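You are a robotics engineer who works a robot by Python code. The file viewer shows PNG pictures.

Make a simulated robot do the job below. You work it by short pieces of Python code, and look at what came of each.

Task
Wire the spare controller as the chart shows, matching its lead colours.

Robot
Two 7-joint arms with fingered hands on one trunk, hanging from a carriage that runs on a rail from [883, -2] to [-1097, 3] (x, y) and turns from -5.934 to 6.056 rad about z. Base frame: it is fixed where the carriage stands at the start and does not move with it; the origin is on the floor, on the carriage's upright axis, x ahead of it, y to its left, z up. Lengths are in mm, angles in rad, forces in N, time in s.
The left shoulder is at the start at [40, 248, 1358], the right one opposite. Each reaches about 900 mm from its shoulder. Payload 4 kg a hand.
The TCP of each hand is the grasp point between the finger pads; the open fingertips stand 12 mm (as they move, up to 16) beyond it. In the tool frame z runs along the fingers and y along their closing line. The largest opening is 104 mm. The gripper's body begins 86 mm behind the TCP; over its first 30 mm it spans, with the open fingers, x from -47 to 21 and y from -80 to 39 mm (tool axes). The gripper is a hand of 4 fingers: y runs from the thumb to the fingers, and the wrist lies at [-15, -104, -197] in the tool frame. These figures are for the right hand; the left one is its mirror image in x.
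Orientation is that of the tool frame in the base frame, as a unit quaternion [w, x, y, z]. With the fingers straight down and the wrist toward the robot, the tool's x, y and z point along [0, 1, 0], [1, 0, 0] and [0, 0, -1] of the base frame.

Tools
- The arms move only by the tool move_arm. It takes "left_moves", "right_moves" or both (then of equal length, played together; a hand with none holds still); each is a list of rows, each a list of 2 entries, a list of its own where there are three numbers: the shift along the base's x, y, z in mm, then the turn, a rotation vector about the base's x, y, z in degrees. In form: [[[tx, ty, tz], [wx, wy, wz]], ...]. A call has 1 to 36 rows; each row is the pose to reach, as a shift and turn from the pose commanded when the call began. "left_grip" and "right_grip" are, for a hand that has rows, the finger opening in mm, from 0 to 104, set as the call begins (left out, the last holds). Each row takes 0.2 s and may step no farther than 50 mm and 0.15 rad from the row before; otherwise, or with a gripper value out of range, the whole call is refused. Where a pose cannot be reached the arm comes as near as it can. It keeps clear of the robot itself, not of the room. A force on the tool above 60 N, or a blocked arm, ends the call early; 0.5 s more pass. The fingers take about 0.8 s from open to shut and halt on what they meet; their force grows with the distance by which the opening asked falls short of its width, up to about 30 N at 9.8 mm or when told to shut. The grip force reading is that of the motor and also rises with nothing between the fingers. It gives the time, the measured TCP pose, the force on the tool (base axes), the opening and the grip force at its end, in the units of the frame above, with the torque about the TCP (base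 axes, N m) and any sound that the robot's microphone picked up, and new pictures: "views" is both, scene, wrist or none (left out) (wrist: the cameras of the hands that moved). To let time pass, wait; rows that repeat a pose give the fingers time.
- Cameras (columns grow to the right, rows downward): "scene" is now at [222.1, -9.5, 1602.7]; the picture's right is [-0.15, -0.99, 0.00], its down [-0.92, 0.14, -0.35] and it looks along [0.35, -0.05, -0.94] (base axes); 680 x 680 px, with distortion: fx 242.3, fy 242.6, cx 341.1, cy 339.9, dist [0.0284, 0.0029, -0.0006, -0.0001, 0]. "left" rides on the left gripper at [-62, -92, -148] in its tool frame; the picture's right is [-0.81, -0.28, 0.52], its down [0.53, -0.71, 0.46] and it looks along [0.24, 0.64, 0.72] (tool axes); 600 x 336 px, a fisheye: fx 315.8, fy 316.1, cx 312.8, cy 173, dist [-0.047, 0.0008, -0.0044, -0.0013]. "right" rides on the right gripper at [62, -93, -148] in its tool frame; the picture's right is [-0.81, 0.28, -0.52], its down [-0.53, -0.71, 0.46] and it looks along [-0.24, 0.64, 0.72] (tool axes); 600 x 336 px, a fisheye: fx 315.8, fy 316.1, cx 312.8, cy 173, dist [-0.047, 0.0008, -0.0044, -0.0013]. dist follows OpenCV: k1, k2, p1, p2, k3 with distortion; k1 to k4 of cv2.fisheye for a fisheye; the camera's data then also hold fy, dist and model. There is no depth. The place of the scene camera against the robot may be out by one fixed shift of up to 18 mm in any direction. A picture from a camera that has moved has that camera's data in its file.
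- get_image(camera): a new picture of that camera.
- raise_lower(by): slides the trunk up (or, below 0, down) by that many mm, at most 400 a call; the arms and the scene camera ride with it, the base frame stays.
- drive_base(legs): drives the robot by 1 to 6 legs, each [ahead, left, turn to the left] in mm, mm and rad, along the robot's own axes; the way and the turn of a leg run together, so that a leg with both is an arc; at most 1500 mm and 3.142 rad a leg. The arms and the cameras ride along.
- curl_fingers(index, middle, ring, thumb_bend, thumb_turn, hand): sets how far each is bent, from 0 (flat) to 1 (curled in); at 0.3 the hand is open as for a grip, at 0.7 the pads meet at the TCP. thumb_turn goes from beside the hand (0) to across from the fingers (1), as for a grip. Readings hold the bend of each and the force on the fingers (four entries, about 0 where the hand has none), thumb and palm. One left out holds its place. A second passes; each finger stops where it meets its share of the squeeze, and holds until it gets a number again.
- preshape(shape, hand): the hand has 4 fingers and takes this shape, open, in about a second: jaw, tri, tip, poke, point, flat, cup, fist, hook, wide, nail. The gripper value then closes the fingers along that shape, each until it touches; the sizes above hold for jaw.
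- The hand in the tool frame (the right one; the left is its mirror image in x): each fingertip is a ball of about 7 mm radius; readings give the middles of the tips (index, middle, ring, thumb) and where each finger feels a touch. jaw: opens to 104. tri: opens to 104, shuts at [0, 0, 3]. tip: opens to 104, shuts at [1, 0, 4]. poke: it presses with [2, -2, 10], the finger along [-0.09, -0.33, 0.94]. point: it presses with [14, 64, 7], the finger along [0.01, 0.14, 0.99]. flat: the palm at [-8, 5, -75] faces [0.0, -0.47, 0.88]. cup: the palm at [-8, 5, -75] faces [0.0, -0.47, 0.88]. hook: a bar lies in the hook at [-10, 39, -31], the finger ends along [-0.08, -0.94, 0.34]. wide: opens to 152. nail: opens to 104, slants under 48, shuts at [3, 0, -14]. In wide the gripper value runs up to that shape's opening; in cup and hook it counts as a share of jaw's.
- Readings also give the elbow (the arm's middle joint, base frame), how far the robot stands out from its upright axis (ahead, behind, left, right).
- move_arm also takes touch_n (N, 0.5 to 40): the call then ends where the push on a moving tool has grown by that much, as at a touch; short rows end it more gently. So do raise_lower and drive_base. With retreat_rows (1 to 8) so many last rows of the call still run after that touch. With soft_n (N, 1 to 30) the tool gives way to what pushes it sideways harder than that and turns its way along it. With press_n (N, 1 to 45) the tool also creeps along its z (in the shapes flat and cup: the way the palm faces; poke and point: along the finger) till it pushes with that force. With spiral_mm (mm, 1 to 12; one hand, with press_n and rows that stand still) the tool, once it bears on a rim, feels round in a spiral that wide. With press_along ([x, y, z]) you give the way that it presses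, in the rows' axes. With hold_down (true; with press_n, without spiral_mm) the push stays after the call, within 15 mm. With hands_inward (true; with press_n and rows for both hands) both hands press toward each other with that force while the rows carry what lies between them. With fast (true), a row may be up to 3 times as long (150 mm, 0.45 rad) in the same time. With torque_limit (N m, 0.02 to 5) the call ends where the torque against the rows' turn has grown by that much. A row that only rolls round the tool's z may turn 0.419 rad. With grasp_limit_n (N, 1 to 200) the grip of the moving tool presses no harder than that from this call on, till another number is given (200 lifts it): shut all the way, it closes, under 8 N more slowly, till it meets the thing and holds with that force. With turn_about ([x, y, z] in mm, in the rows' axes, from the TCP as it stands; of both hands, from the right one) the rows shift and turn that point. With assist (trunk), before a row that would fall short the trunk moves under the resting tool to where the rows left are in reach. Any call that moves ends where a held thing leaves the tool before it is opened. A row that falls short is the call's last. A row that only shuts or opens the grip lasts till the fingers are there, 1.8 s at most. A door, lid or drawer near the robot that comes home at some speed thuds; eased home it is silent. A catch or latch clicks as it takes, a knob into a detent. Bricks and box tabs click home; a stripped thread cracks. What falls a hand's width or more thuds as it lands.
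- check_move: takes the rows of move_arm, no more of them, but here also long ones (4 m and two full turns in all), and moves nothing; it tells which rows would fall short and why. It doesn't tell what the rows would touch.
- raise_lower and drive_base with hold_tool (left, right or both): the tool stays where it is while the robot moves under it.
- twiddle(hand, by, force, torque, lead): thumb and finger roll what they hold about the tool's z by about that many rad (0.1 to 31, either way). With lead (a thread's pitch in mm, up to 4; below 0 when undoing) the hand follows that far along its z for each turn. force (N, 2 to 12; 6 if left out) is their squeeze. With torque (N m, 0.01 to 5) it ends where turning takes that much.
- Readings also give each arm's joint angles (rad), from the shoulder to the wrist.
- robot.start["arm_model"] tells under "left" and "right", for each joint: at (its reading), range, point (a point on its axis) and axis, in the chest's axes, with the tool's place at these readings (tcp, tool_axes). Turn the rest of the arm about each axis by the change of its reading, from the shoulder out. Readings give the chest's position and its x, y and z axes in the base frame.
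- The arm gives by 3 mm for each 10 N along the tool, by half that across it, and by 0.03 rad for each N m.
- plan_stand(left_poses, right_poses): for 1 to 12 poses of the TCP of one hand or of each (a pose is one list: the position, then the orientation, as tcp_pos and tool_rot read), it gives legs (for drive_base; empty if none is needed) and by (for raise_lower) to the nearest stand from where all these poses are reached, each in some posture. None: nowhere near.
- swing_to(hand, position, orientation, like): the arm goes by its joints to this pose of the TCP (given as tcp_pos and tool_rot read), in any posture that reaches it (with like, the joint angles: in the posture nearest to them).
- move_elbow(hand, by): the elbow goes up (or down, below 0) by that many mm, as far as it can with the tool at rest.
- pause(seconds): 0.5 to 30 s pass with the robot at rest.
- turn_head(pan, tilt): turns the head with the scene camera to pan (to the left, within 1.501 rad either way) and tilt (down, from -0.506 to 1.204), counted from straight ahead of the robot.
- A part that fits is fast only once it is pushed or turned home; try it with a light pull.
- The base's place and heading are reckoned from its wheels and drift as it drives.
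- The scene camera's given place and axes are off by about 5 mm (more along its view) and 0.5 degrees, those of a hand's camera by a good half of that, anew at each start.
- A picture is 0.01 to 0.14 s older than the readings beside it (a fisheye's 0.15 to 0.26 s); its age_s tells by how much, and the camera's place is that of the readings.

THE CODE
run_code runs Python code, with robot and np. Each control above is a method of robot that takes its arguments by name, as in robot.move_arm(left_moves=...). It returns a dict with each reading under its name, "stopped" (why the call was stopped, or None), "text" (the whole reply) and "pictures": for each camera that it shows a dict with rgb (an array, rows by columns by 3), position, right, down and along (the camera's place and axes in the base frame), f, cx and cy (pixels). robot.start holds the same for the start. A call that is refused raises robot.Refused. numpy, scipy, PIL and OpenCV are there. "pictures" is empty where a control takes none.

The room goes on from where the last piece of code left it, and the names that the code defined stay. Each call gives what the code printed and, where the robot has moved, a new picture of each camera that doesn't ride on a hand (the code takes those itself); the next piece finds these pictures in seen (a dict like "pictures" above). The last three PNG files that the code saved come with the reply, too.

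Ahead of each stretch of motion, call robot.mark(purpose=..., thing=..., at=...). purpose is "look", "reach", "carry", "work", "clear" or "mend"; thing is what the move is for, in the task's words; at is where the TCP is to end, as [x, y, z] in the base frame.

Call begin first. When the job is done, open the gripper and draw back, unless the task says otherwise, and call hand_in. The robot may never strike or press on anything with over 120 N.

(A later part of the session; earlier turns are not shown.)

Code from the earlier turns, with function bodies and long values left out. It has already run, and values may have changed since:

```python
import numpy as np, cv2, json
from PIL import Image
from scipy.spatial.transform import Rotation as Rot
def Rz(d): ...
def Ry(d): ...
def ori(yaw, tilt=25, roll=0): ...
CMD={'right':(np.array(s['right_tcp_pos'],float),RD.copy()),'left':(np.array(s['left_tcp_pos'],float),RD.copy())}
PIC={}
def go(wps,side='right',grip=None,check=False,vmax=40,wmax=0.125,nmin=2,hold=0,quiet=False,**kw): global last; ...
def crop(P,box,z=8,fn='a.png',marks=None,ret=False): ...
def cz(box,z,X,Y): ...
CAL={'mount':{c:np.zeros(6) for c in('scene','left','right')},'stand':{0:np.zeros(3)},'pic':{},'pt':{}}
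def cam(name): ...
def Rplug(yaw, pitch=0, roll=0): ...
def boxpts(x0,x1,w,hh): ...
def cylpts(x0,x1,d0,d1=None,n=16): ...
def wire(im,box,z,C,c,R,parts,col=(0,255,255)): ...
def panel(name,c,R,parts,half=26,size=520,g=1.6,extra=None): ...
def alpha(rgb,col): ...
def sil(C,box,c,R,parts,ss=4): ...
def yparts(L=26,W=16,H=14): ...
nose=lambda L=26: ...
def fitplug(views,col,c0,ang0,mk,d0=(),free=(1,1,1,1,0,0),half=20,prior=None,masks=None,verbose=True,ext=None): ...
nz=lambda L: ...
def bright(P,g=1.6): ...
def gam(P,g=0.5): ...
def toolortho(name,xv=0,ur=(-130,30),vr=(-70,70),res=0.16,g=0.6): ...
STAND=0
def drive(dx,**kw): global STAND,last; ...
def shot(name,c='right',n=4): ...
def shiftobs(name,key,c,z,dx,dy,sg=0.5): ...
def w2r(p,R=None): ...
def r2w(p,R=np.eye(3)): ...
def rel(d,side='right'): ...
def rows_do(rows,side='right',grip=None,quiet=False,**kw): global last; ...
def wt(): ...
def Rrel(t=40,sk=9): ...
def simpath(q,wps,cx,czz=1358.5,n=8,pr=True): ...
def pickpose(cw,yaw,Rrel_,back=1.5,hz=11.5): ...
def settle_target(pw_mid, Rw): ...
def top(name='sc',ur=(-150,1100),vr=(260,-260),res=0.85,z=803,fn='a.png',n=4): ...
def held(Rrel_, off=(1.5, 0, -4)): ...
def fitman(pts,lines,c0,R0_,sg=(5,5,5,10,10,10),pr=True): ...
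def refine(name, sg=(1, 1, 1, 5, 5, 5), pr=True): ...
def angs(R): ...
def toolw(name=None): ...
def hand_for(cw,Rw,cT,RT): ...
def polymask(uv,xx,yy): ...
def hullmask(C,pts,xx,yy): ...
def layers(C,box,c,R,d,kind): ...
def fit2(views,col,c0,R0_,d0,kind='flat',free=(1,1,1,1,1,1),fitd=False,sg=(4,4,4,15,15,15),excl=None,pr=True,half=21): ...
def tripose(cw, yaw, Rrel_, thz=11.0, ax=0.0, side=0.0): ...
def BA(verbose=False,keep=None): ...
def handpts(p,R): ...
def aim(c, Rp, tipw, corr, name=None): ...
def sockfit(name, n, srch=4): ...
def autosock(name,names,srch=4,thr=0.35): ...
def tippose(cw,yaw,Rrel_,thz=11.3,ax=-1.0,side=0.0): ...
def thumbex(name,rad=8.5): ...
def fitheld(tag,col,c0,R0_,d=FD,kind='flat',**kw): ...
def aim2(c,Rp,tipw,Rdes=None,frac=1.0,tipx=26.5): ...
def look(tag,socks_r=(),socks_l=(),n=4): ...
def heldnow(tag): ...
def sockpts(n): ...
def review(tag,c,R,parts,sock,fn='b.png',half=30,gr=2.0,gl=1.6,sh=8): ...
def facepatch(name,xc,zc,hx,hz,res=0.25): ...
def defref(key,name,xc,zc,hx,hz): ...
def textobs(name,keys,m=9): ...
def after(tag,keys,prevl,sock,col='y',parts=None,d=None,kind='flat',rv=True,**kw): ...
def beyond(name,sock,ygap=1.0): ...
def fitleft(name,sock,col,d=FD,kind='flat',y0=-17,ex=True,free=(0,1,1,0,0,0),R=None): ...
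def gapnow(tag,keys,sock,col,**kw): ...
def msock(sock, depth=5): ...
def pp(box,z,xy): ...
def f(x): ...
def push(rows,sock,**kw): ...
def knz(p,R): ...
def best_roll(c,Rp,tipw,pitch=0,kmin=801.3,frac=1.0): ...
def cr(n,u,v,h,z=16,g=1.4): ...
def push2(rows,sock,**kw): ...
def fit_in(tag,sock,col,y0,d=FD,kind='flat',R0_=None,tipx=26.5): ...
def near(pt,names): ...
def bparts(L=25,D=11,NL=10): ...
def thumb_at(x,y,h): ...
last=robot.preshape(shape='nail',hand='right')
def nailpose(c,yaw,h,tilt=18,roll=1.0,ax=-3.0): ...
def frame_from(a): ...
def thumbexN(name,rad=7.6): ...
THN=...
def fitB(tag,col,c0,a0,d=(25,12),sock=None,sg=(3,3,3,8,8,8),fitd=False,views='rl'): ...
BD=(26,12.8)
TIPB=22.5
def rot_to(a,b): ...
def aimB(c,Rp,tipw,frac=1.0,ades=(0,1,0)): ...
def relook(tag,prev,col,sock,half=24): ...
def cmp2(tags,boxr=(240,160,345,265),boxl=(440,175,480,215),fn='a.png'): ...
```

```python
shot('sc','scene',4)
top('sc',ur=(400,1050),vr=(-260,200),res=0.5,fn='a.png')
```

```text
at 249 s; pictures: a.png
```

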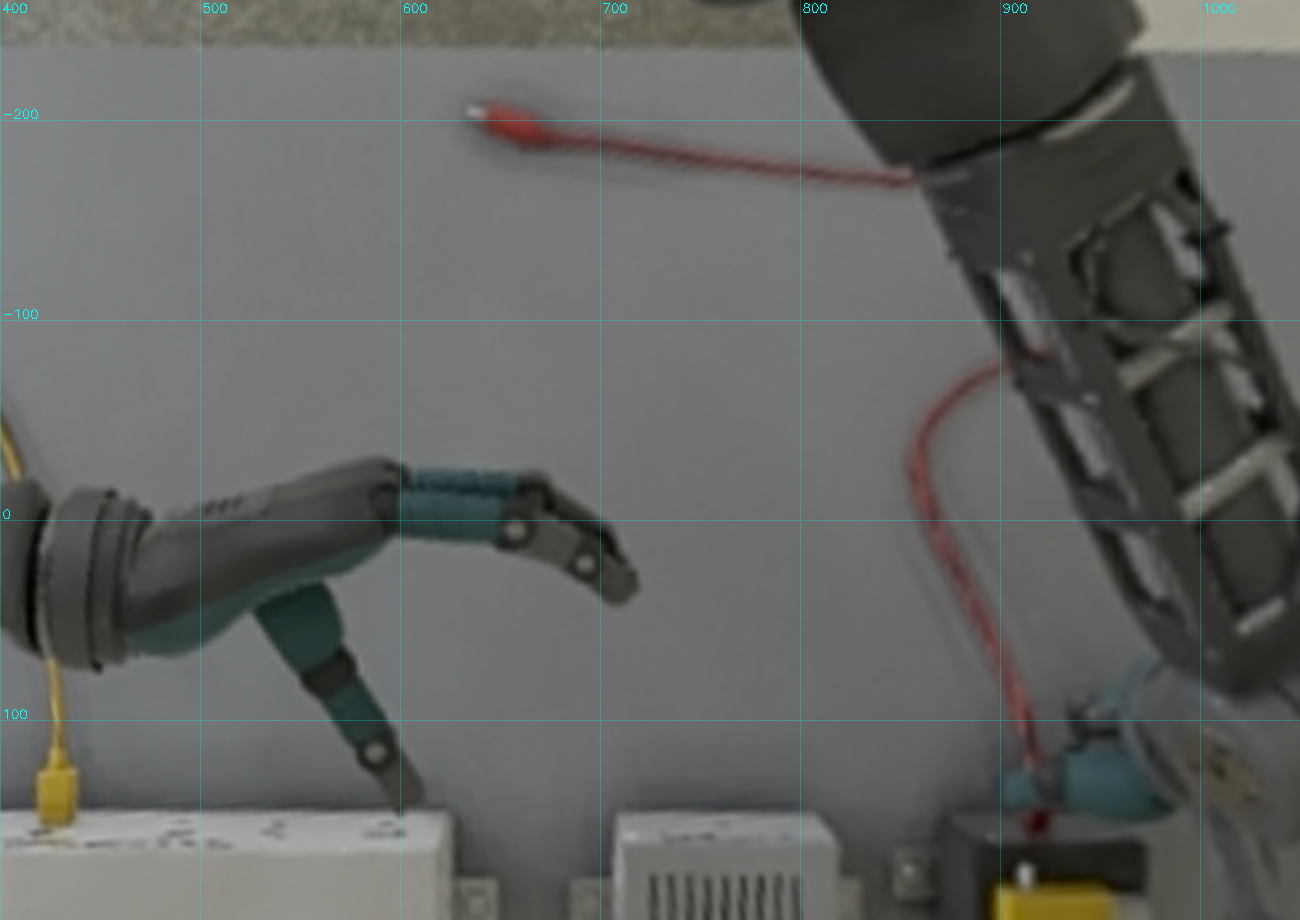

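```python
c2,R2_,_=fit2(['sc'],'r',np.array([654,-198,808.5]),Rplug(105),BD,'barrel',free=(1,1,0,0,0,1),half=17)
print(c2,angs(R2_))
q=np.array(last['right_joint angles'])
p0,Rc=CMD['right']
print(np.degrees(Rot.from_matrix(Rc@(Ry(40)@ori(0,15,0)).T).as_rotvec()))
for cx in (205,230,260):
    print('carriage',cx)
    dx=cx-458
    pk,Rk=nailpose(c2,105,3); pre=pk+[0,0,75]
    wps=[(p0-Rc[:,2]*45,Rc),(p0+[30,-120,90],Rz(40)@Ry(20)@ori(0,17,0)),(pre-[dx,0,0],Rk)]
    q1=simpath(q,wps,458)
    Ri=Ry(45)@ori(0,15,0)
    q2=simpath(q1,[(pk,Rk),(pk+[0,0,60],Rk),(np.array([540,-20,880]),Rz(40)@Ry(25)@ori(0,20,0)),(np.array([500,95,825]),Ry(45)@ori(0,27,0)),(np.array([500,125,825]),Ri)],cx)
print([ (j['range']) for j in robot.start['arm_model']['right']['joints']] if 'joints' in robot.start['arm_model']['right'] else robot.start['arm_model']['right'])
```

```text
c [ 656.67 -196.42  808.5 ] moved [2.67 1.58 0.   0.   0.   3.48] dims (26, 12.8) cost 0.1
[ 656.67 -196.42  808.5 ] [108.5   0.   90. ]
[-0.85 -0.21  0.21]
carriage 205
err 0.000 q [ 0.95  0.01 -1.43  0.96  1.13 -1.18  1.1 ] el [ 306. -220. 1173.] wr [ 514.   46. 1069.]
err 0.000 q [ 0.99  0.45 -1.43  1.48  1.2  -1.04  0.44] el [ 298. -362. 1194.] wr [ 496.  -79. 1123.]
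err 0.000 q [ 0.88  0.64 -1.31  1.17  1.83 -1.36 -1.39] el [ 259. -418. 1187.] wr [ 551. -276. 1048.]
err 0.000 q [ 0.82  0.48 -1.33  0.86  1.82 -1.32 -1.58] el [ 266. -371. 1158.] wr [ 551. -276.  973.]
err 0.000 q [ 0.87  0.61 -1.32  1.12  1.83 -1.35 -1.42] el [ 260. -411. 1182.] wr [ 551. -276. 1033.]
err 0.000 q [ 0.84  0.63 -1.52  1.85  1.02 -1.03  0.71] el [ 250. -414. 1173.] wr [ 373.  -94. 1088.]
err 0.000 q [ 0.61  0.35 -1.44  1.61  0.87 -1.07  1.53] el [ 225. -330. 1103.] wr [ 341.   -8. 1018.]
err 0.000 q [ 0.7   0.16 -1.49  1.45  0.9  -1.24  1.46] el [ 251. -269. 1111.] wr [ 353.   59. 1031.]
carriage 230
err 0.000 q [ 0.95  0.01 -1.43  0.96  1.13 -1.18  1.1 ] el [ 306. -220. 1173.] wr [ 514.   46. 1069.]
err 0.000 q [ 0.99  0.45 -1.43  1.48  1.2  -1.04  0.44] el [ 298. -362. 1194.] wr [ 496.  -79. 1123.]
err 0.000 q [ 0.85  0.71 -1.33  1.29  1.83 -1.32 -1.35] el [ 245. -437. 1189.] wr [ 526. -276. 1048.]
err 0.000 q [ 0.79  0.56 -1.35  1.02  1.82 -1.27 -1.52] el [ 251. -396. 1159.] wr [ 526. -276.  973.]
err 0.000 q [ 0.84  0.68 -1.33  1.25  1.82 -1.31 -1.38] el [ 246. -430. 1183.] wr [ 526. -276. 1033.]
err 0.000 q [ 0.8   0.65 -1.52  1.92  0.95 -1.05  0.77] el [ 240. -421. 1167.] wr [ 348.  -94. 1088.]
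err 0.000 q [ 0.56  0.37 -1.43  1.67  0.8  -1.09  1.56] el [ 209. -336. 1094.] wr [ 316.   -8. 1018.]
err 0.000 q [ 0.65  0.17 -1.48  1.51  0.83 -1.26  1.5 ] el [ 237. -274. 1101.] wr [ 328.   59. 1031.]
carriage 260
err 0.000 q [ 0.95  0.01 -1.43  0.96  1.13 -1.18  1.1 ] el [ 306. -220. 1173.] wr [ 514.   46. 1069.]
err 0.000 q [ 0.99  0.45 -1.43  1.48  1.2  -1.04  0.44] el [ 298. -362. 1194.] wr [ 496.  -79. 1123.]
err 0.000 q [ 0.82  0.78 -1.35  1.43  1.82 -1.27 -1.3 ] el [ 229. -456. 1193.] wr [ 496. -276. 1048.]
err 0.000 q [ 0.75  0.65 -1.37  1.17  1.81 -1.22 -1.46] el [ 234. -420. 1161.] wr [ 496. -276.  973.]
err 0.000 q [ 0.81  0.76 -1.35  1.38  1.81 -1.26 -1.33] el [ 230. -450. 1186.] wr [ 496. -276. 1033.]
err 0.000 q [ 0.75  0.68 -1.51  2.    0.87 -1.07  0.82] el [ 226. -427. 1160.] wr [ 318.  -94. 1088.]
err 0.000 q [ 0.48  0.38 -1.41  1.74  0.72 -1.12  1.6 ] el [ 189. -341. 1084.] wr [ 286.   -8. 1018.]
err 0.000 q [ 0.58  0.19 -1.47  1.59  0.76 -1.3   1.53] el [ 219. -280. 1088.] wr [ 298.   59. 1031.]
{'at': [0.69674, 0.8697, -0.75189, 1.88077, 0.66131, -1.30306, 0.74246], 'range': [[-1.15192, 2.96706], [-0.40143, 2.56563], [-2.56563, 2.56563], [0.03491, 2.51327], [-2.86234, 2.86234], [-2.00713, 2.00713], [-3.00197, 3.00197]], 'point': [[40.0, -176.5, 0.0], [40.0, -248.3, 0.0], [80.3, -322.6, -48.1], [201.8, -482.7, -158.4], [304.1, -427.5, -148.0], [477.6, -271.5, -96.3], [510.7, -271.5, -140.3]], 'axis': [[0.0, -1.0, 0.0], [-0.767, 0.0, -0.6417], [0.4139, -0.7641, -0.4948], [0.1657, -0.4712, 0.8663], [0.7262, 0.6526, 0.216], [0.5405, -0.7362, 0.4072], [0.6018, 0.0001, -0.7986]], 'slides': [False, False, False, False, False, False, False], 'tcp': [582.1, -256.5, -293.6], 'tool_axes': [[-0.0008, 1.0, -0.0004], [1.0, 0.0008, 0.0], [0.0, -0.0004, -1.0]]}
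at 249 s; pictures: none, as the robot has not moved
```

```python
yawR2=108
pk,Rk=nailpose(c2,yawR2,3,roll=-1); pre=pk+[0,0,70]
dx=205-458.8
p0,Rc=CMD['right']; p1=p0+[0.5,3.5,0]
wps=[(p1-Rc[:,1]*2.5-Rc[:,2]*2,Rc),(p1-Rc[:,2]*45,Rc),(p0+[30,-120,90],Rz(40)@Ry(20)@ori(0,17,0)),(pre-[dx,0,0],Rk)]
c=go(wps[1:],check=True)
if 'every row' in c['text']:
    robot.mark(purpose='clear',thing='red plug in MOTOR',at=list(map(float,wps[1][0])))
    d=wps[0][0]-p0
    rows_do([[(0.5,2.5,0),(0,0,0)],[(0.5,3.5,0),(0,0,0)],[d,(0,0,0)],[d-Rc[:,2]*8,(0,0,0)],[d-Rc[:,2]*22,(0,0,0)]],grip=22)
    print(last['right_finger forces'],last.get('heard'))
    shot('n11r','right',3); shot('n11l','left',3); cmp2(['n9','n10','n11'],boxr=(200,120,345,265))
```

```text
18 rows: every row is in reach
right fingertips at the last pose, as now bent (base frame): [[911.0, -188.0, 873.0], [939.0, -190.0, 912.0], [956.0, -186.0, 914.0], [916.0, -207.0, 874.0]]
time 250.5
stopped None
right_tcp_pos [919.4, 118.7, 844.4]
right_tool_rot [-0.319, 0.694, 0.626, -0.157]
right_contact_force [0.1, 0.6, 0.4]
right_ft_torque [0.03, 0.01, 0.0]
right_grip_width 23.0
right_gripper_force 0.0
right_bend [0.72, 0.93, 0.95, 0.5, 1.0]
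right_finger forces [0.1, 0.0, 0.0, 0.0, 0.0, 0.0]
right_fingertips [[3.3, 18.8, -14.1], [-8.3, -4.1, -47.1], [-25.5, -6.8, -55.2], [3.9, -19.3, -15.5]]
right_joint angles [0.922, -0.031, -1.447, 0.932, 1.098, -1.161, 1.117]
right_elbow [758.0, -209.1, 1165.4]
chest position [459.5, -0.6, 1359.2]
robot x, y, heading [458.8, -1.7, -0.009]
stands out [553.0, 296.0, 353.0, 306.0]
* right joints allow a turn about the tool's z of [0.524, -1.222]
* stops so far 1
[0.1, 0.0, 0.0, 0.0, 0.0, 0.0] None
at 251 s; pictures: scene, a.png
```

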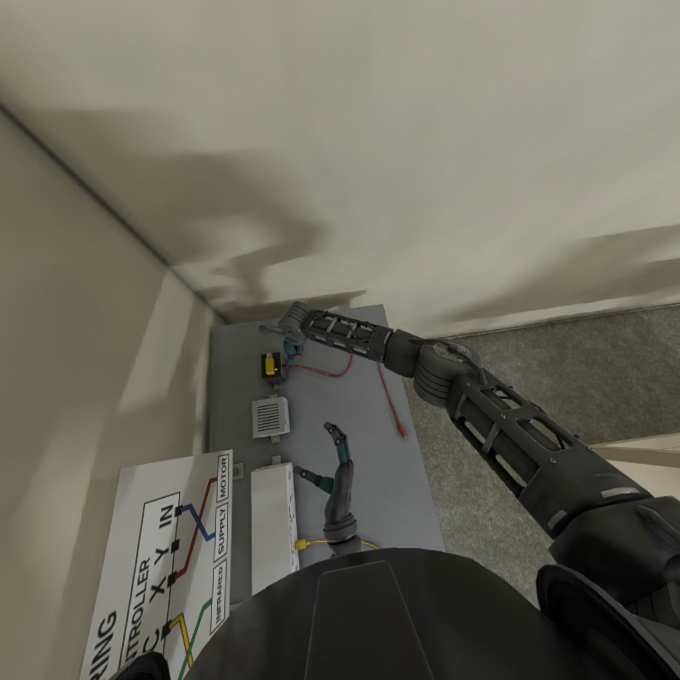

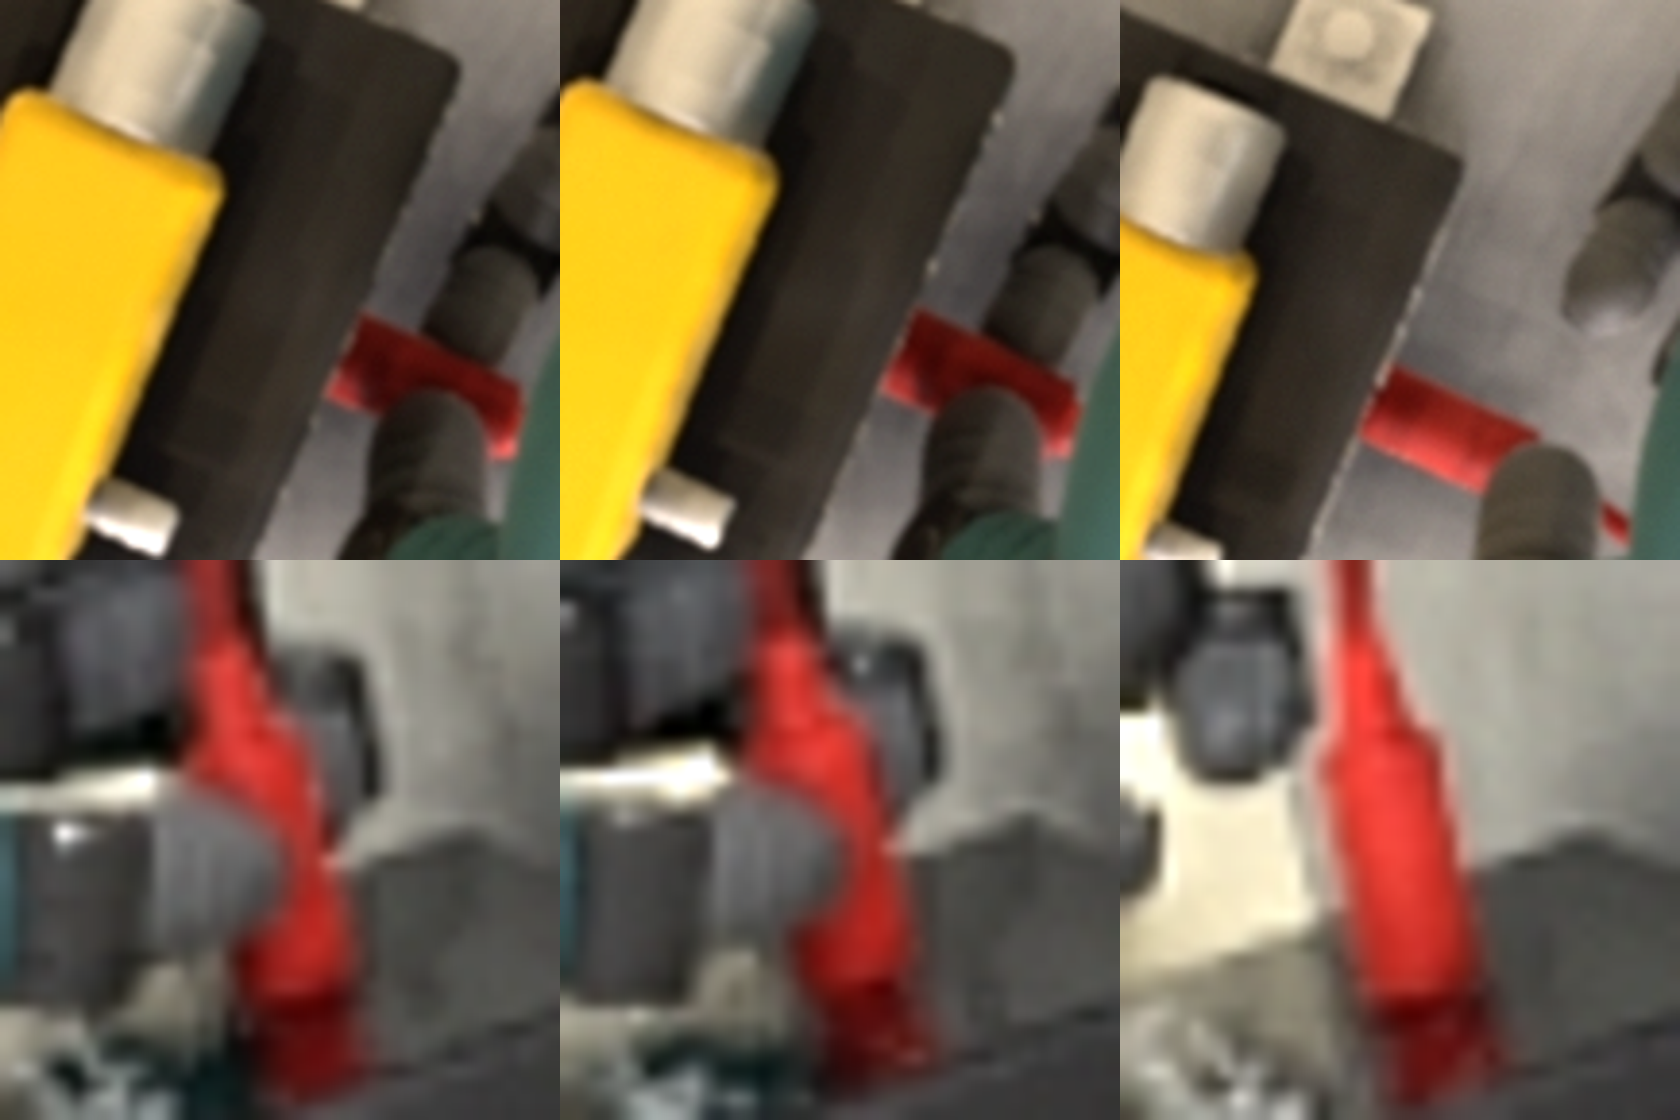

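```python
robot.mark(purpose='reach',thing='second red plug',at=list(map(float,pre)))
c=go(wps[2:],check=True)
if 'every row' in c['text']:
    go(wps[2:],quiet=True)
    print(last['right_tcp_pos'],last['stopped'],last['right_joint angles'])
    drive(dx)
    look('p0',(),('X','Y','IN'))
    shot('sc','scene',4)
    Image.fromarray(np.vstack([bright(cam('p0r'),1.5)['rgb'],bright(cam('p0l'),1.5)['rgb']])).resize((1200,1344)).save('a.png')
```

```text
16 rows: every row is in reach
right fingertips at the last pose, as now bent (base frame): [[908.0, -177.0, 873.0], [936.0, -193.0, 901.0], [954.0, -190.0, 903.0], [920.0, -213.0, 874.0]]
[912.4, -195.3, 858.2] None [0.869, 0.588, -1.292, 1.094, 1.826, -1.408, -1.468]
time 256.4
stopped None
right_tcp_pos [661.0, -193.8, 859.0]
right_tool_rot [-0.156, -0.152, 0.976, -0.018]
right_contact_force [-0.5, 0.5, -0.7]
right_ft_torque [0.01, -0.01, -0.01]
right_grip_width 23.0
right_gripper_force 0.1
right_bend [0.72, 0.93, 0.95, 0.5, 1.0]
right_finger forces [0.0, 0.0, 0.0, 0.0, 0.1, 0.0]
right_fingertips [[3.3, 18.8, -14.1], [-8.3, -4.1, -47.1], [-25.5, -6.8, -55.2], [3.9, -19.3, -15.5]]
right_joint angles [0.871, 0.586, -1.292, 1.094, 1.824, -1.408, -1.466]
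right_elbow [468.6, -403.5, 1181.0]
chest position [207.4, -0.3, 1360.2]
robot x, y, heading [208.2, -1.2, -0.007]
stands out [615.0, 296.0, 353.0, 479.0]
* stops so far 1
p0l: X [1.4 0.2] q0.03 ; Y [1.1 0.1] q0.02 ; IN [ 1.3 -0.1] q0.08 ; 
p0l pic err [ 0.41 -0.31  0.25 -0.07 -3.21 -0.06] res px [-0.1 -0.1  0.1 -0.  -0.   0.1]
at 256 s; pictures: scene, a.png
```

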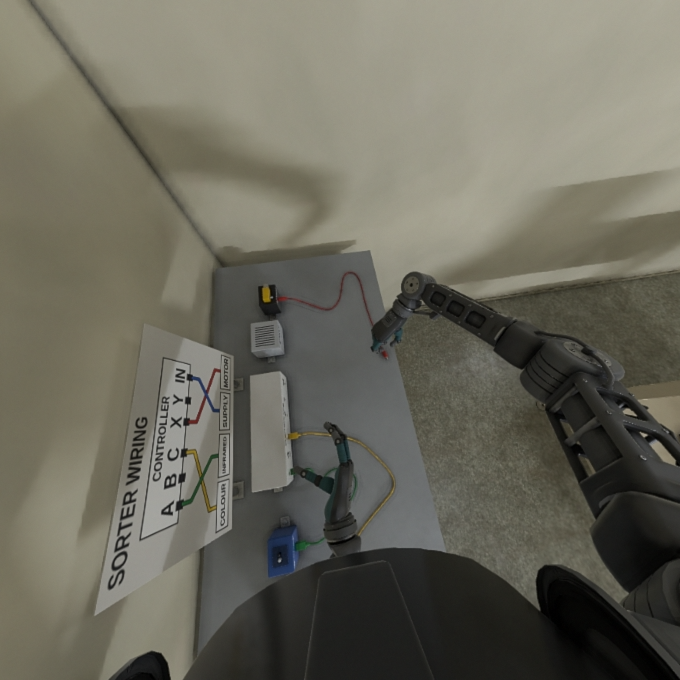

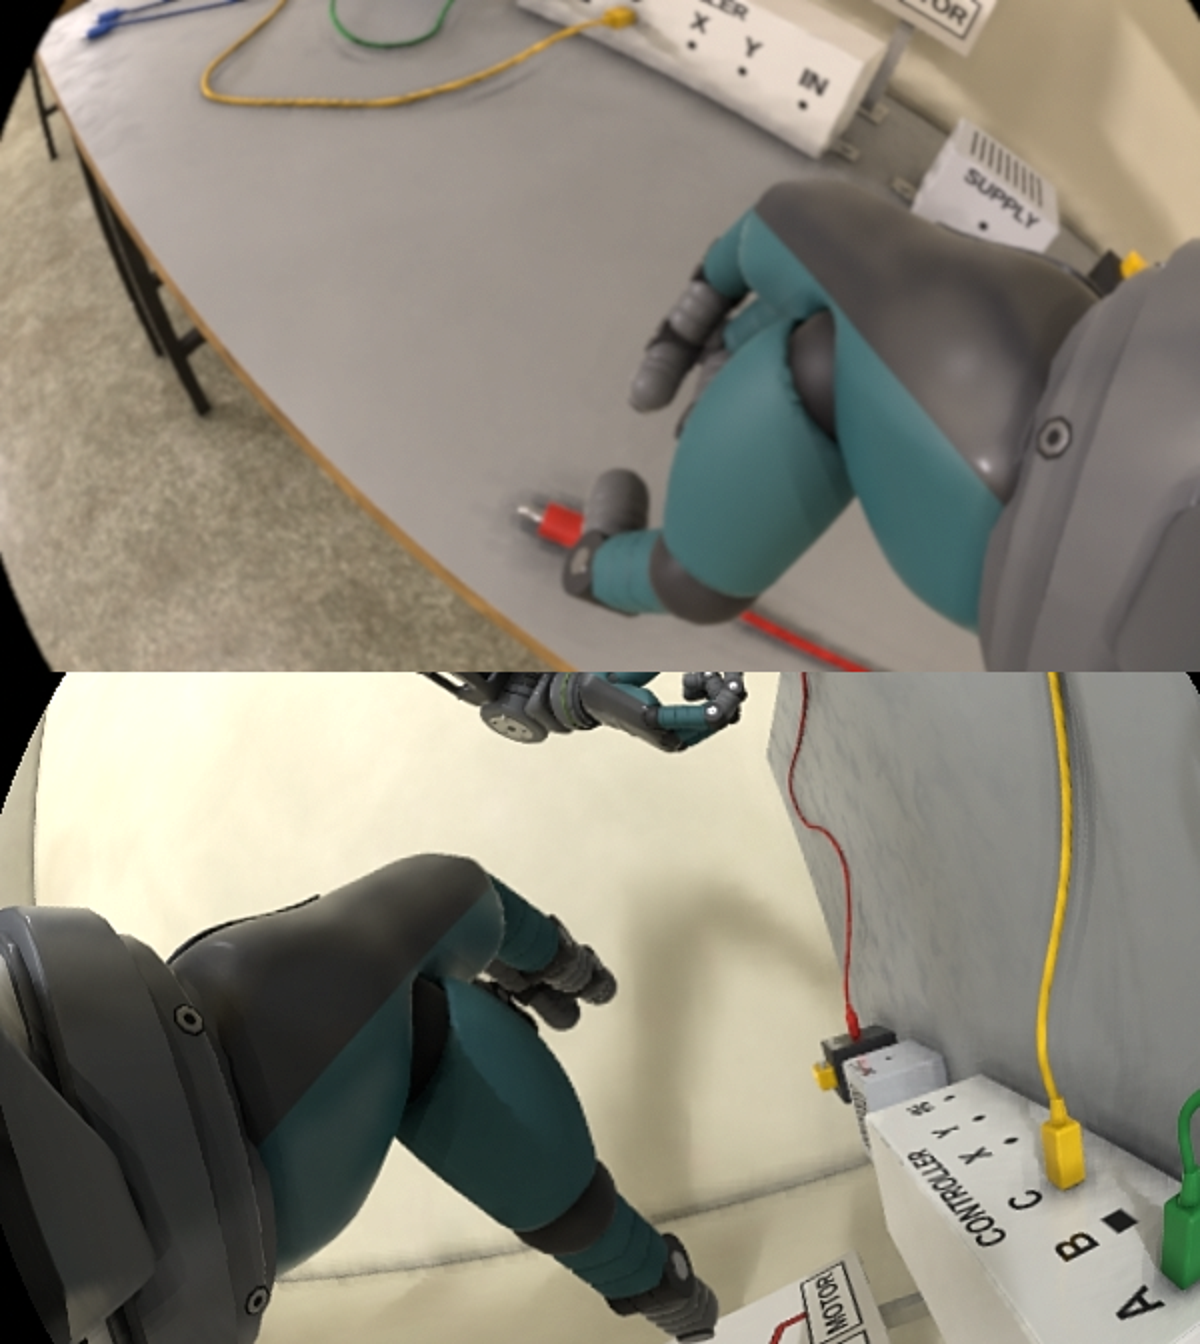

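```python
autosock('p0r',('X','Y','IN','SUP'),4); autosock('p0l',('B',),2)
BA()
print(CAL['stand'][STAND]); print(THN)
thumbopen=[(290,232),(326,232),(330,300),(330,336),(270,336),(280,272),(291,262)]
c2b,R2b,_=fit2(['p0r'],'r',c2,Rplug(108),BD,'barrel',free=(1,1,0,0,0,1),half=22,excl={'p0r':[thumbopen]})
print(c2b,angs(R2b))
Image.fromarray(np.hstack([panel('p0r',c2b,R2b,bparts(*BD,9.5),half=35,size=700),panel('sc',c2b,R2b,bparts(*BD,9.5),half=60,size=700)])).save('a.png')
```

```text
p0r: X [-0.5 -0.5] q0.00 ; Y [-0.6 -0.5] q0.00 ; IN [-0.7 -0.5] q0.00 ; SUP [-0.8 -0.7] q0.01 ; 
p0l: B [0.5 0.3] q0.04 ; 
cost 145.7 mount {'scene': array([-0.85,  0.24, -3.6 ,  1.23, -0.36, -2.1 ]), 'left': array([ 0.82,  1.33, -4.95,  0.05, -2.98,  0.37]), 'right': array([ 1.65,  2.25,  2.05, -1.14,  0.65,  2.72])} stand [ 2.24 -0.07  3.11]
{'A': array([357.36, 143.91, 837.74]), 'B': array([402.36, 143.81, 837.81]), 'C': array([447.3 , 143.78, 837.76]), 'X': array([507.33, 143.79, 837.76]), 'Y': array([552.45, 143.87, 837.7 ]), 'IN': array([604.5 , 143.85, 837.75]), 'INF': array([191.69, 143.92, 837.65]), 'SUP': array([762.92, 143.91, 837.78]), 'COL': array([ 61.72, 143.98, 837.51]), 'MOT': array([912.71, 143.76, 837.77])}
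[ 2.24 -0.07  3.11]
[(293, 236), (299, 224), (311, 220), (322, 224), (327, 234), (327, 252), (334, 250), (334, 215), (340, 195), (360, 170), (360, 290), (283, 290), (284, 268), (293, 252)]
c [ 661.87 -196.56  808.5 ] moved [ 5.21 -0.13  0.    0.    0.   -2.29] dims (26, 12.8) cost 0.7
[ 661.87 -196.56  808.5 ] [105.7   0.   90. ]
at 256 s; pictures: a.png
```

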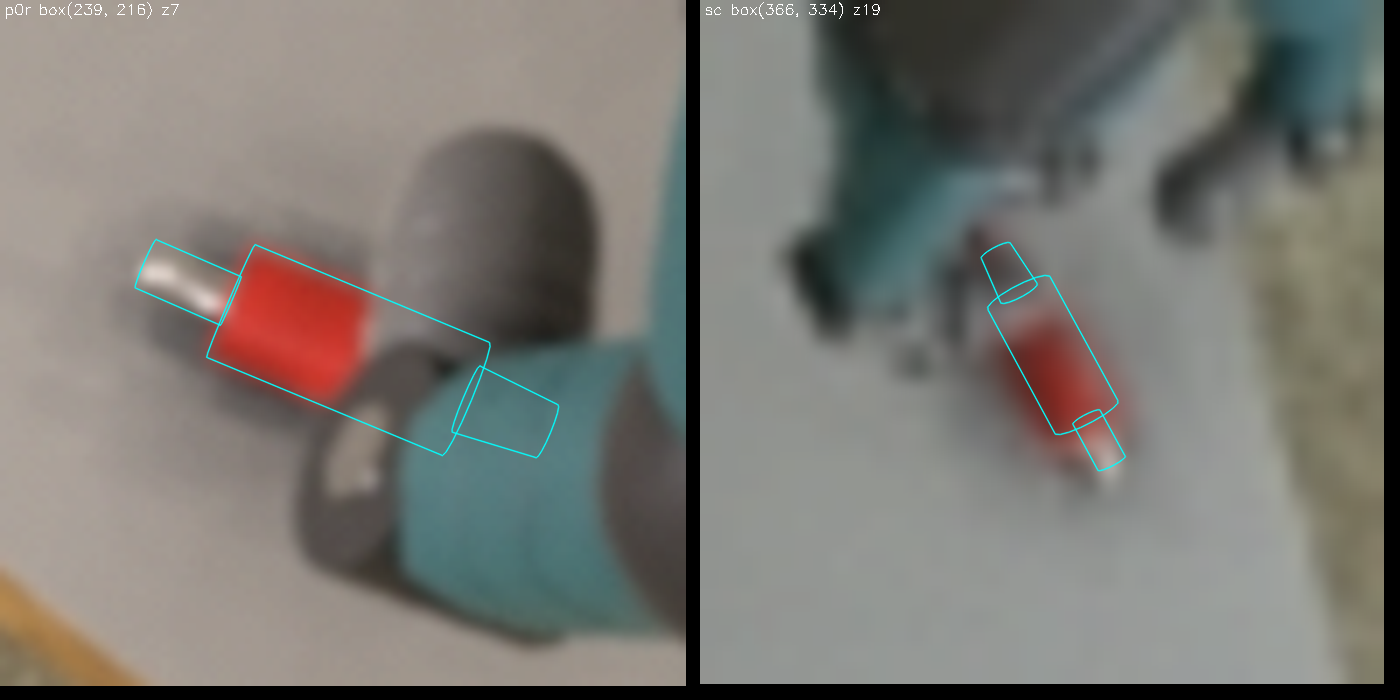

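```python
cR,yR=c2b,106
wp=[nailpose(cR,yR,22,roll=-1)]
robot.mark(purpose='reach',thing='second red plug',at=list(map(float,nailpose(cR,yR,3,roll=-1)[0])))
go(wp,vmax=18,hold=1,quiet=True)
shot('p1r','right',4); autosock('p1r',('X','Y','IN','SUP'),3)
c2c,R2c,_=fit2(['p1r'],'r',cR,Rplug(yR),BD,'barrel',free=(1,1,0,0,0,1),half=22,excl={'p1r':[thumbopen]})
print(c2c,angs(R2c)); print(wt(), last['right_tcp_pos'],CMD['right'][0])
Image.fromarray(panel('p1r',c2c,R2c,bparts(*BD,9.5),half=45,size=900,extra=wt()[[0,3]])).save('a.png')
```

```text
p1r: X out; Y [ 3.2 -0.2] q0.00 ; IN [ 3.3 -0. ] q0.00 ; SUP [2.8 0.1] q0.00 ; 
c [ 665.35 -194.36  808.5 ] moved [3.48 2.2  0.   0.   0.   0.84] dims (26, 12.8) cost 2.6
[ 665.35 -194.36  808.5 ] [106.8   0.   90. ]
[[ 659.52 -178.08  823.5 ]
 [ 686.52 -194.44  850.91]
 [ 705.39 -191.75  853.21]
 [ 670.13 -214.69  824.46]] [660.7, -197.6, 808.8] [ 660.28 -197.78  807.61]
at 258 s; pictures: scene, a.png
```

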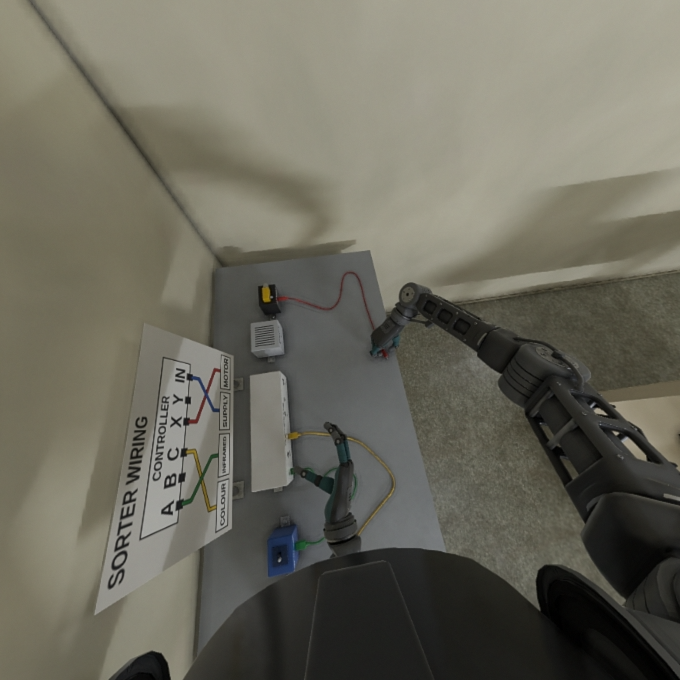

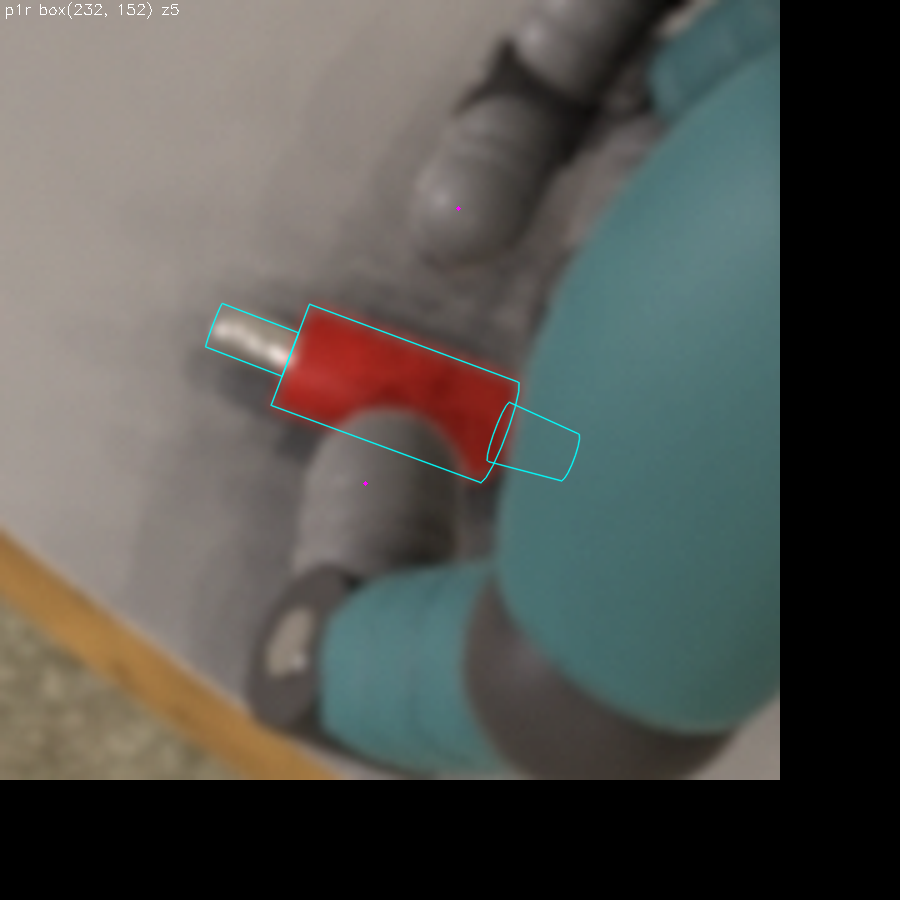

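```python
cR,yR=c2c+[0,0.5,0],107
go([nailpose(cR,yR,15,roll=-1),nailpose(cR,yR,3,roll=-1)],vmax=5,touch_n=3,quiet=True)
print(last['stopped'],last['right_contact_force'],wt()[[0,3]],last['right_finger forces'])
shot('p2r','right',3)
c2d,R2d,_=fit2(['p2r'],'r',cR,Rplug(yR),BD,'barrel',free=(1,1,0,0,0,1),half=22,excl={'p2r':[thumbopen]})
Image.fromarray(panel('p2r',c2d,R2d,bparts(*BD,9.5),half=45,size=900,extra=wt()[[0,3]])).save('a.png')
```

```text
stopped in row 5 (right hand): the force on the tool changed by as much as was asked; the commanded pose now lies on the row's line, as far along as the tool got [0.8, 0.2, 0.6] [[ 661.96 -175.09  808.99]
 [ 672.86 -211.62  809.97]] [0.0, 0.1, 0.0, 0.0, 0.7, 0.0]
c [ 664.   -195.44  808.5 ] moved [-1.35 -1.58  0.    0.    0.   -0.07] dims (26, 12.8) cost 6.3
at 260 s; pictures: scene, a.png
```

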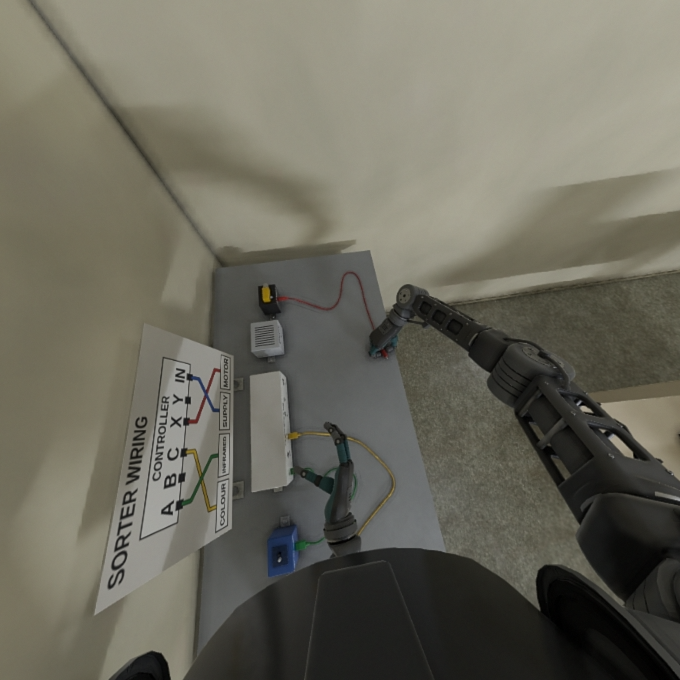

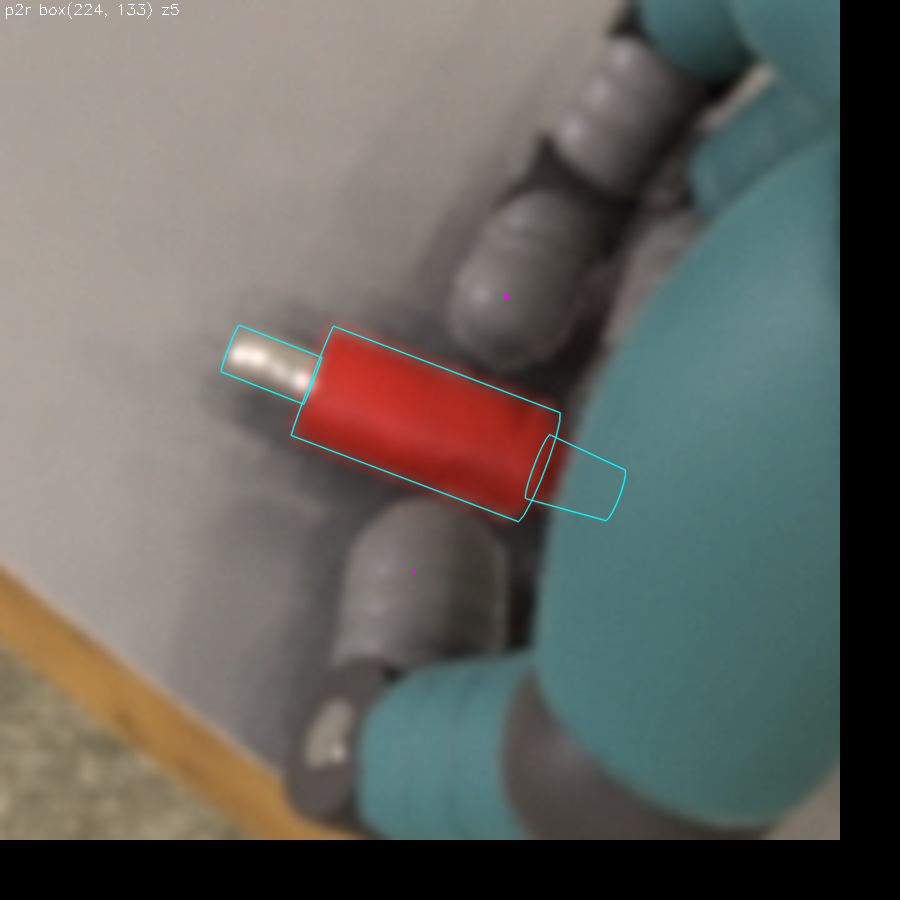

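```python
rows_do([[(0,0,0),(0,0,0)]]*4,grip=4.5,press_n=3,quiet=True)
print(last['stopped'],last['right_grip_width'],last['right_finger forces'],last['right_contact_force'],last['right_touch'],last['right_fingertips'])
if last['right_finger forces'][0]>1.0 and last['right_finger forces'][4]>1.0:
    robot.mark(purpose='carry',thing='second red plug to port X',at=[500.,100.,826.])
    rows_do([[(0,0,z),(0,0,0)] for z in(4,12,20,20)],quiet=True)
    print(last['stopped'],last['right_grip_width'],last['right_finger forces'],last['right_contact_force'],last['right_touch'],last['right_fingertips'])
shot('p3r','right',3)
Image.fromarray(np.hstack([crop(bright(cam(n),1.5),(230,140,370,280),5,ret=True) for n in('p2r','p3r')])).save('a.png')
```

```text
None 7.3 [9.7, 0.0, 0.1, 0.0, 8.5, 0.0] [-0.4, 1.8, 3.6] [[4.0, 5.2, -13.7], None, None, [2.9, -7.2, -15.4]] [[3.7, 10.2, -13.7], [-7.3, -2.2, -58.5], [-25.0, -5.0, -65.9], [3.0, -12.8, -16.2]]
None 7.5 [7.4, 0.0, 0.0, 0.0, 7.4, 0.0] [-0.5, 0.1, -0.2] [[3.1, 5.3, -13.5], None, None, [3.1, -6.6, -13.8]] [[3.7, 10.2, -13.7], [-7.3, -2.2, -58.5], [-25.0, -5.0, -65.9], [2.5, -12.8, -15.7]]
at 263 s; pictures: scene, a.png
```

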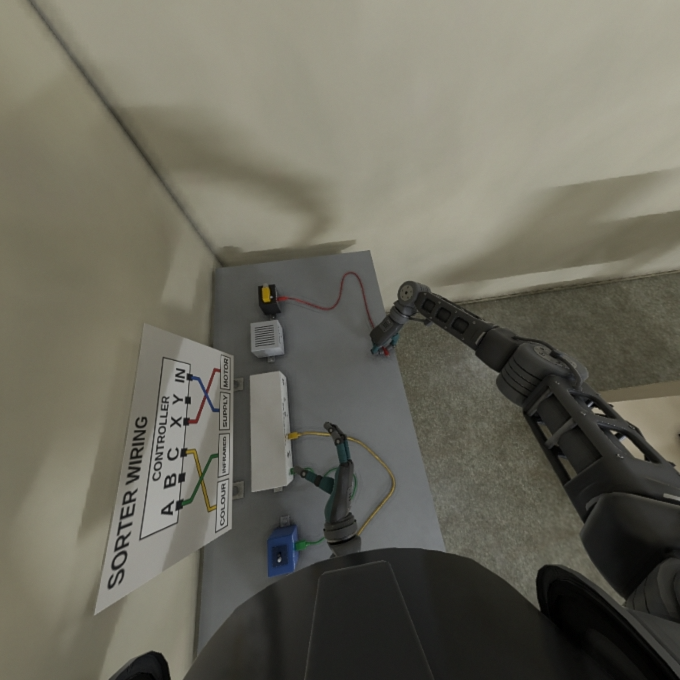

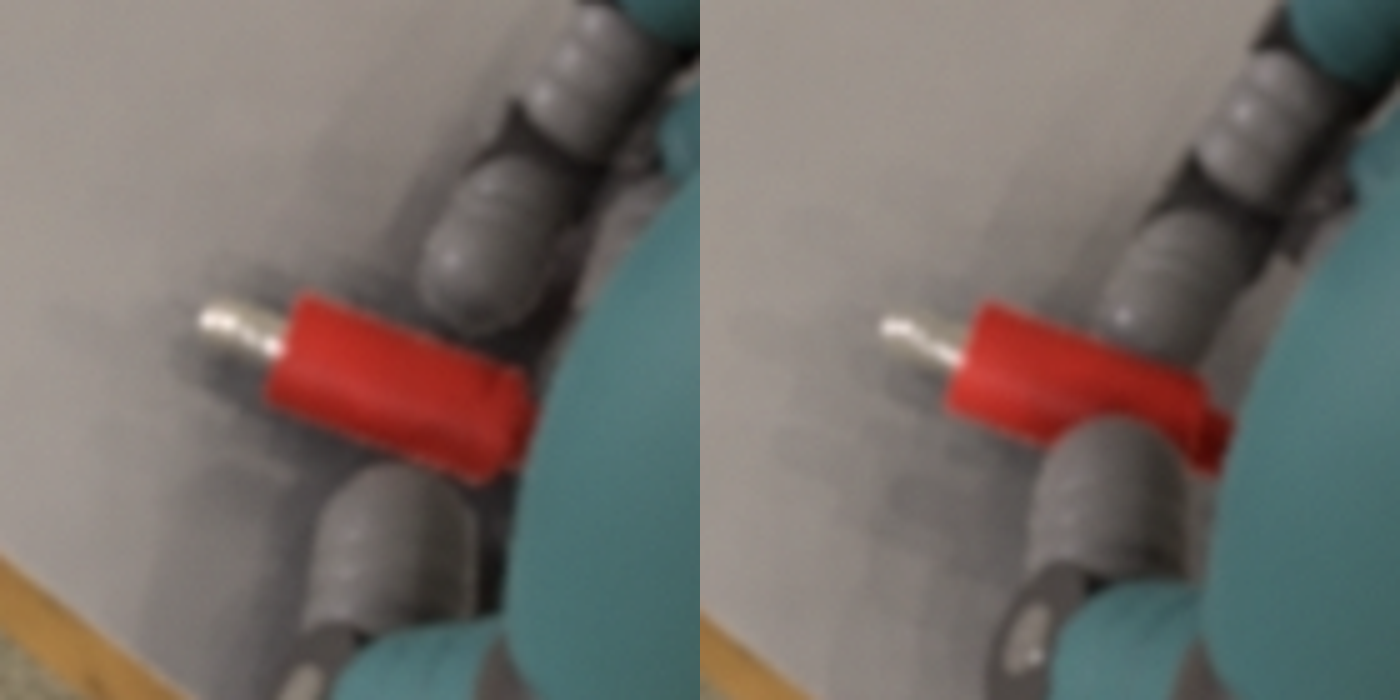

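```python
cT=np.array([7.0,-2.2,-13.0]); aT=np.array([0.96,0.0,0.27]); aT/=np.linalg.norm(aT)
def standoff(sock,R,gap,dz=1.0):
    tip=CAL['pt'][sock]+[0,-gap,dz]; return w2r(tip-R@(cT+aT*TIPB),R)
Rso=Ry(45)@ori(0,25,0)
so=standoff('X',Rso,25,3)
p0,Rc=CMD['right']
wps=[(p0+[-15,15,35],Rz(-10)@Rc),(np.array([560,-50,870.]),Rz(45)@Ry(20)@ori(0,22,0)),(so[0]+[3,-35,14],Rz(6)@Ry(42)@ori(0,25,0)),so]
print(so[0])
c=go(wps,check=True,vmax=35)
if 'every row' in c['text']:
    go(wps,grip=1.4,vmax=35,hold=1,quiet=True)
    print(last['stopped'],last['right_grip_width'],last['right_finger forces'],last['right_contact_force'],last['right_touch'],last['right_fingertips'])
    look('q0',('X','Y','IN','B'),('X','Y','B'))
    Image.fromarray(np.vstack([bright(cam('q0r'),1.3)['rgb'],bright(cam('q0l'),1.3)['rgb']])).resize((1200,1344)).save('a.png')
```

```text
[493.95  94.92 826.21]
17 rows: every row is in reach
right fingertips at the last pose, as now bent (base frame): [[511.0, 92.0, 829.0], [528.0, 62.0, 863.0], [525.0, 44.0, 864.0], [496.0, 90.0, 846.0]]
None 5.4 [26.7, 0.1, 0.0, 0.0, 25.6, 0.0] [0.8, -0.6, -0.2] [[3.7, 4.4, -12.3], None, None, [3.8, -7.2, -13.7]] [[4.0, 9.0, -14.4], [-7.3, -2.2, -58.5], [-25.0, -5.0, -65.9], [2.9, -10.7, -16.2]]
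q0r: X [ 1.  -1.4] q0.03 ; Y [ 1.2 -1.6] q0.02 ; IN [ 1.3 -1.9] q0.02 ; B [ 0.9 -0.8] q0.01 ; 
q0r pic err [-0.35  0.42 -0.54  0.98  3.87  0.58] res px [ 0.1  0.  -0.  -0.1 -0.   0.1 -0.   0. ]
q0l: X [-0.5  0. ] q0.04 ; Y [-0.3  0. ] q0.04 ; B [-0.9 -0.3] q0.04 ; 
q0l pic err [-0.96  0.11 -0.2  -0.33 -0.14 -0.77] res px [-0.  -0.1 -0.1 -0.   0.1  0.1]
at 268 s; pictures: scene, a.png
```

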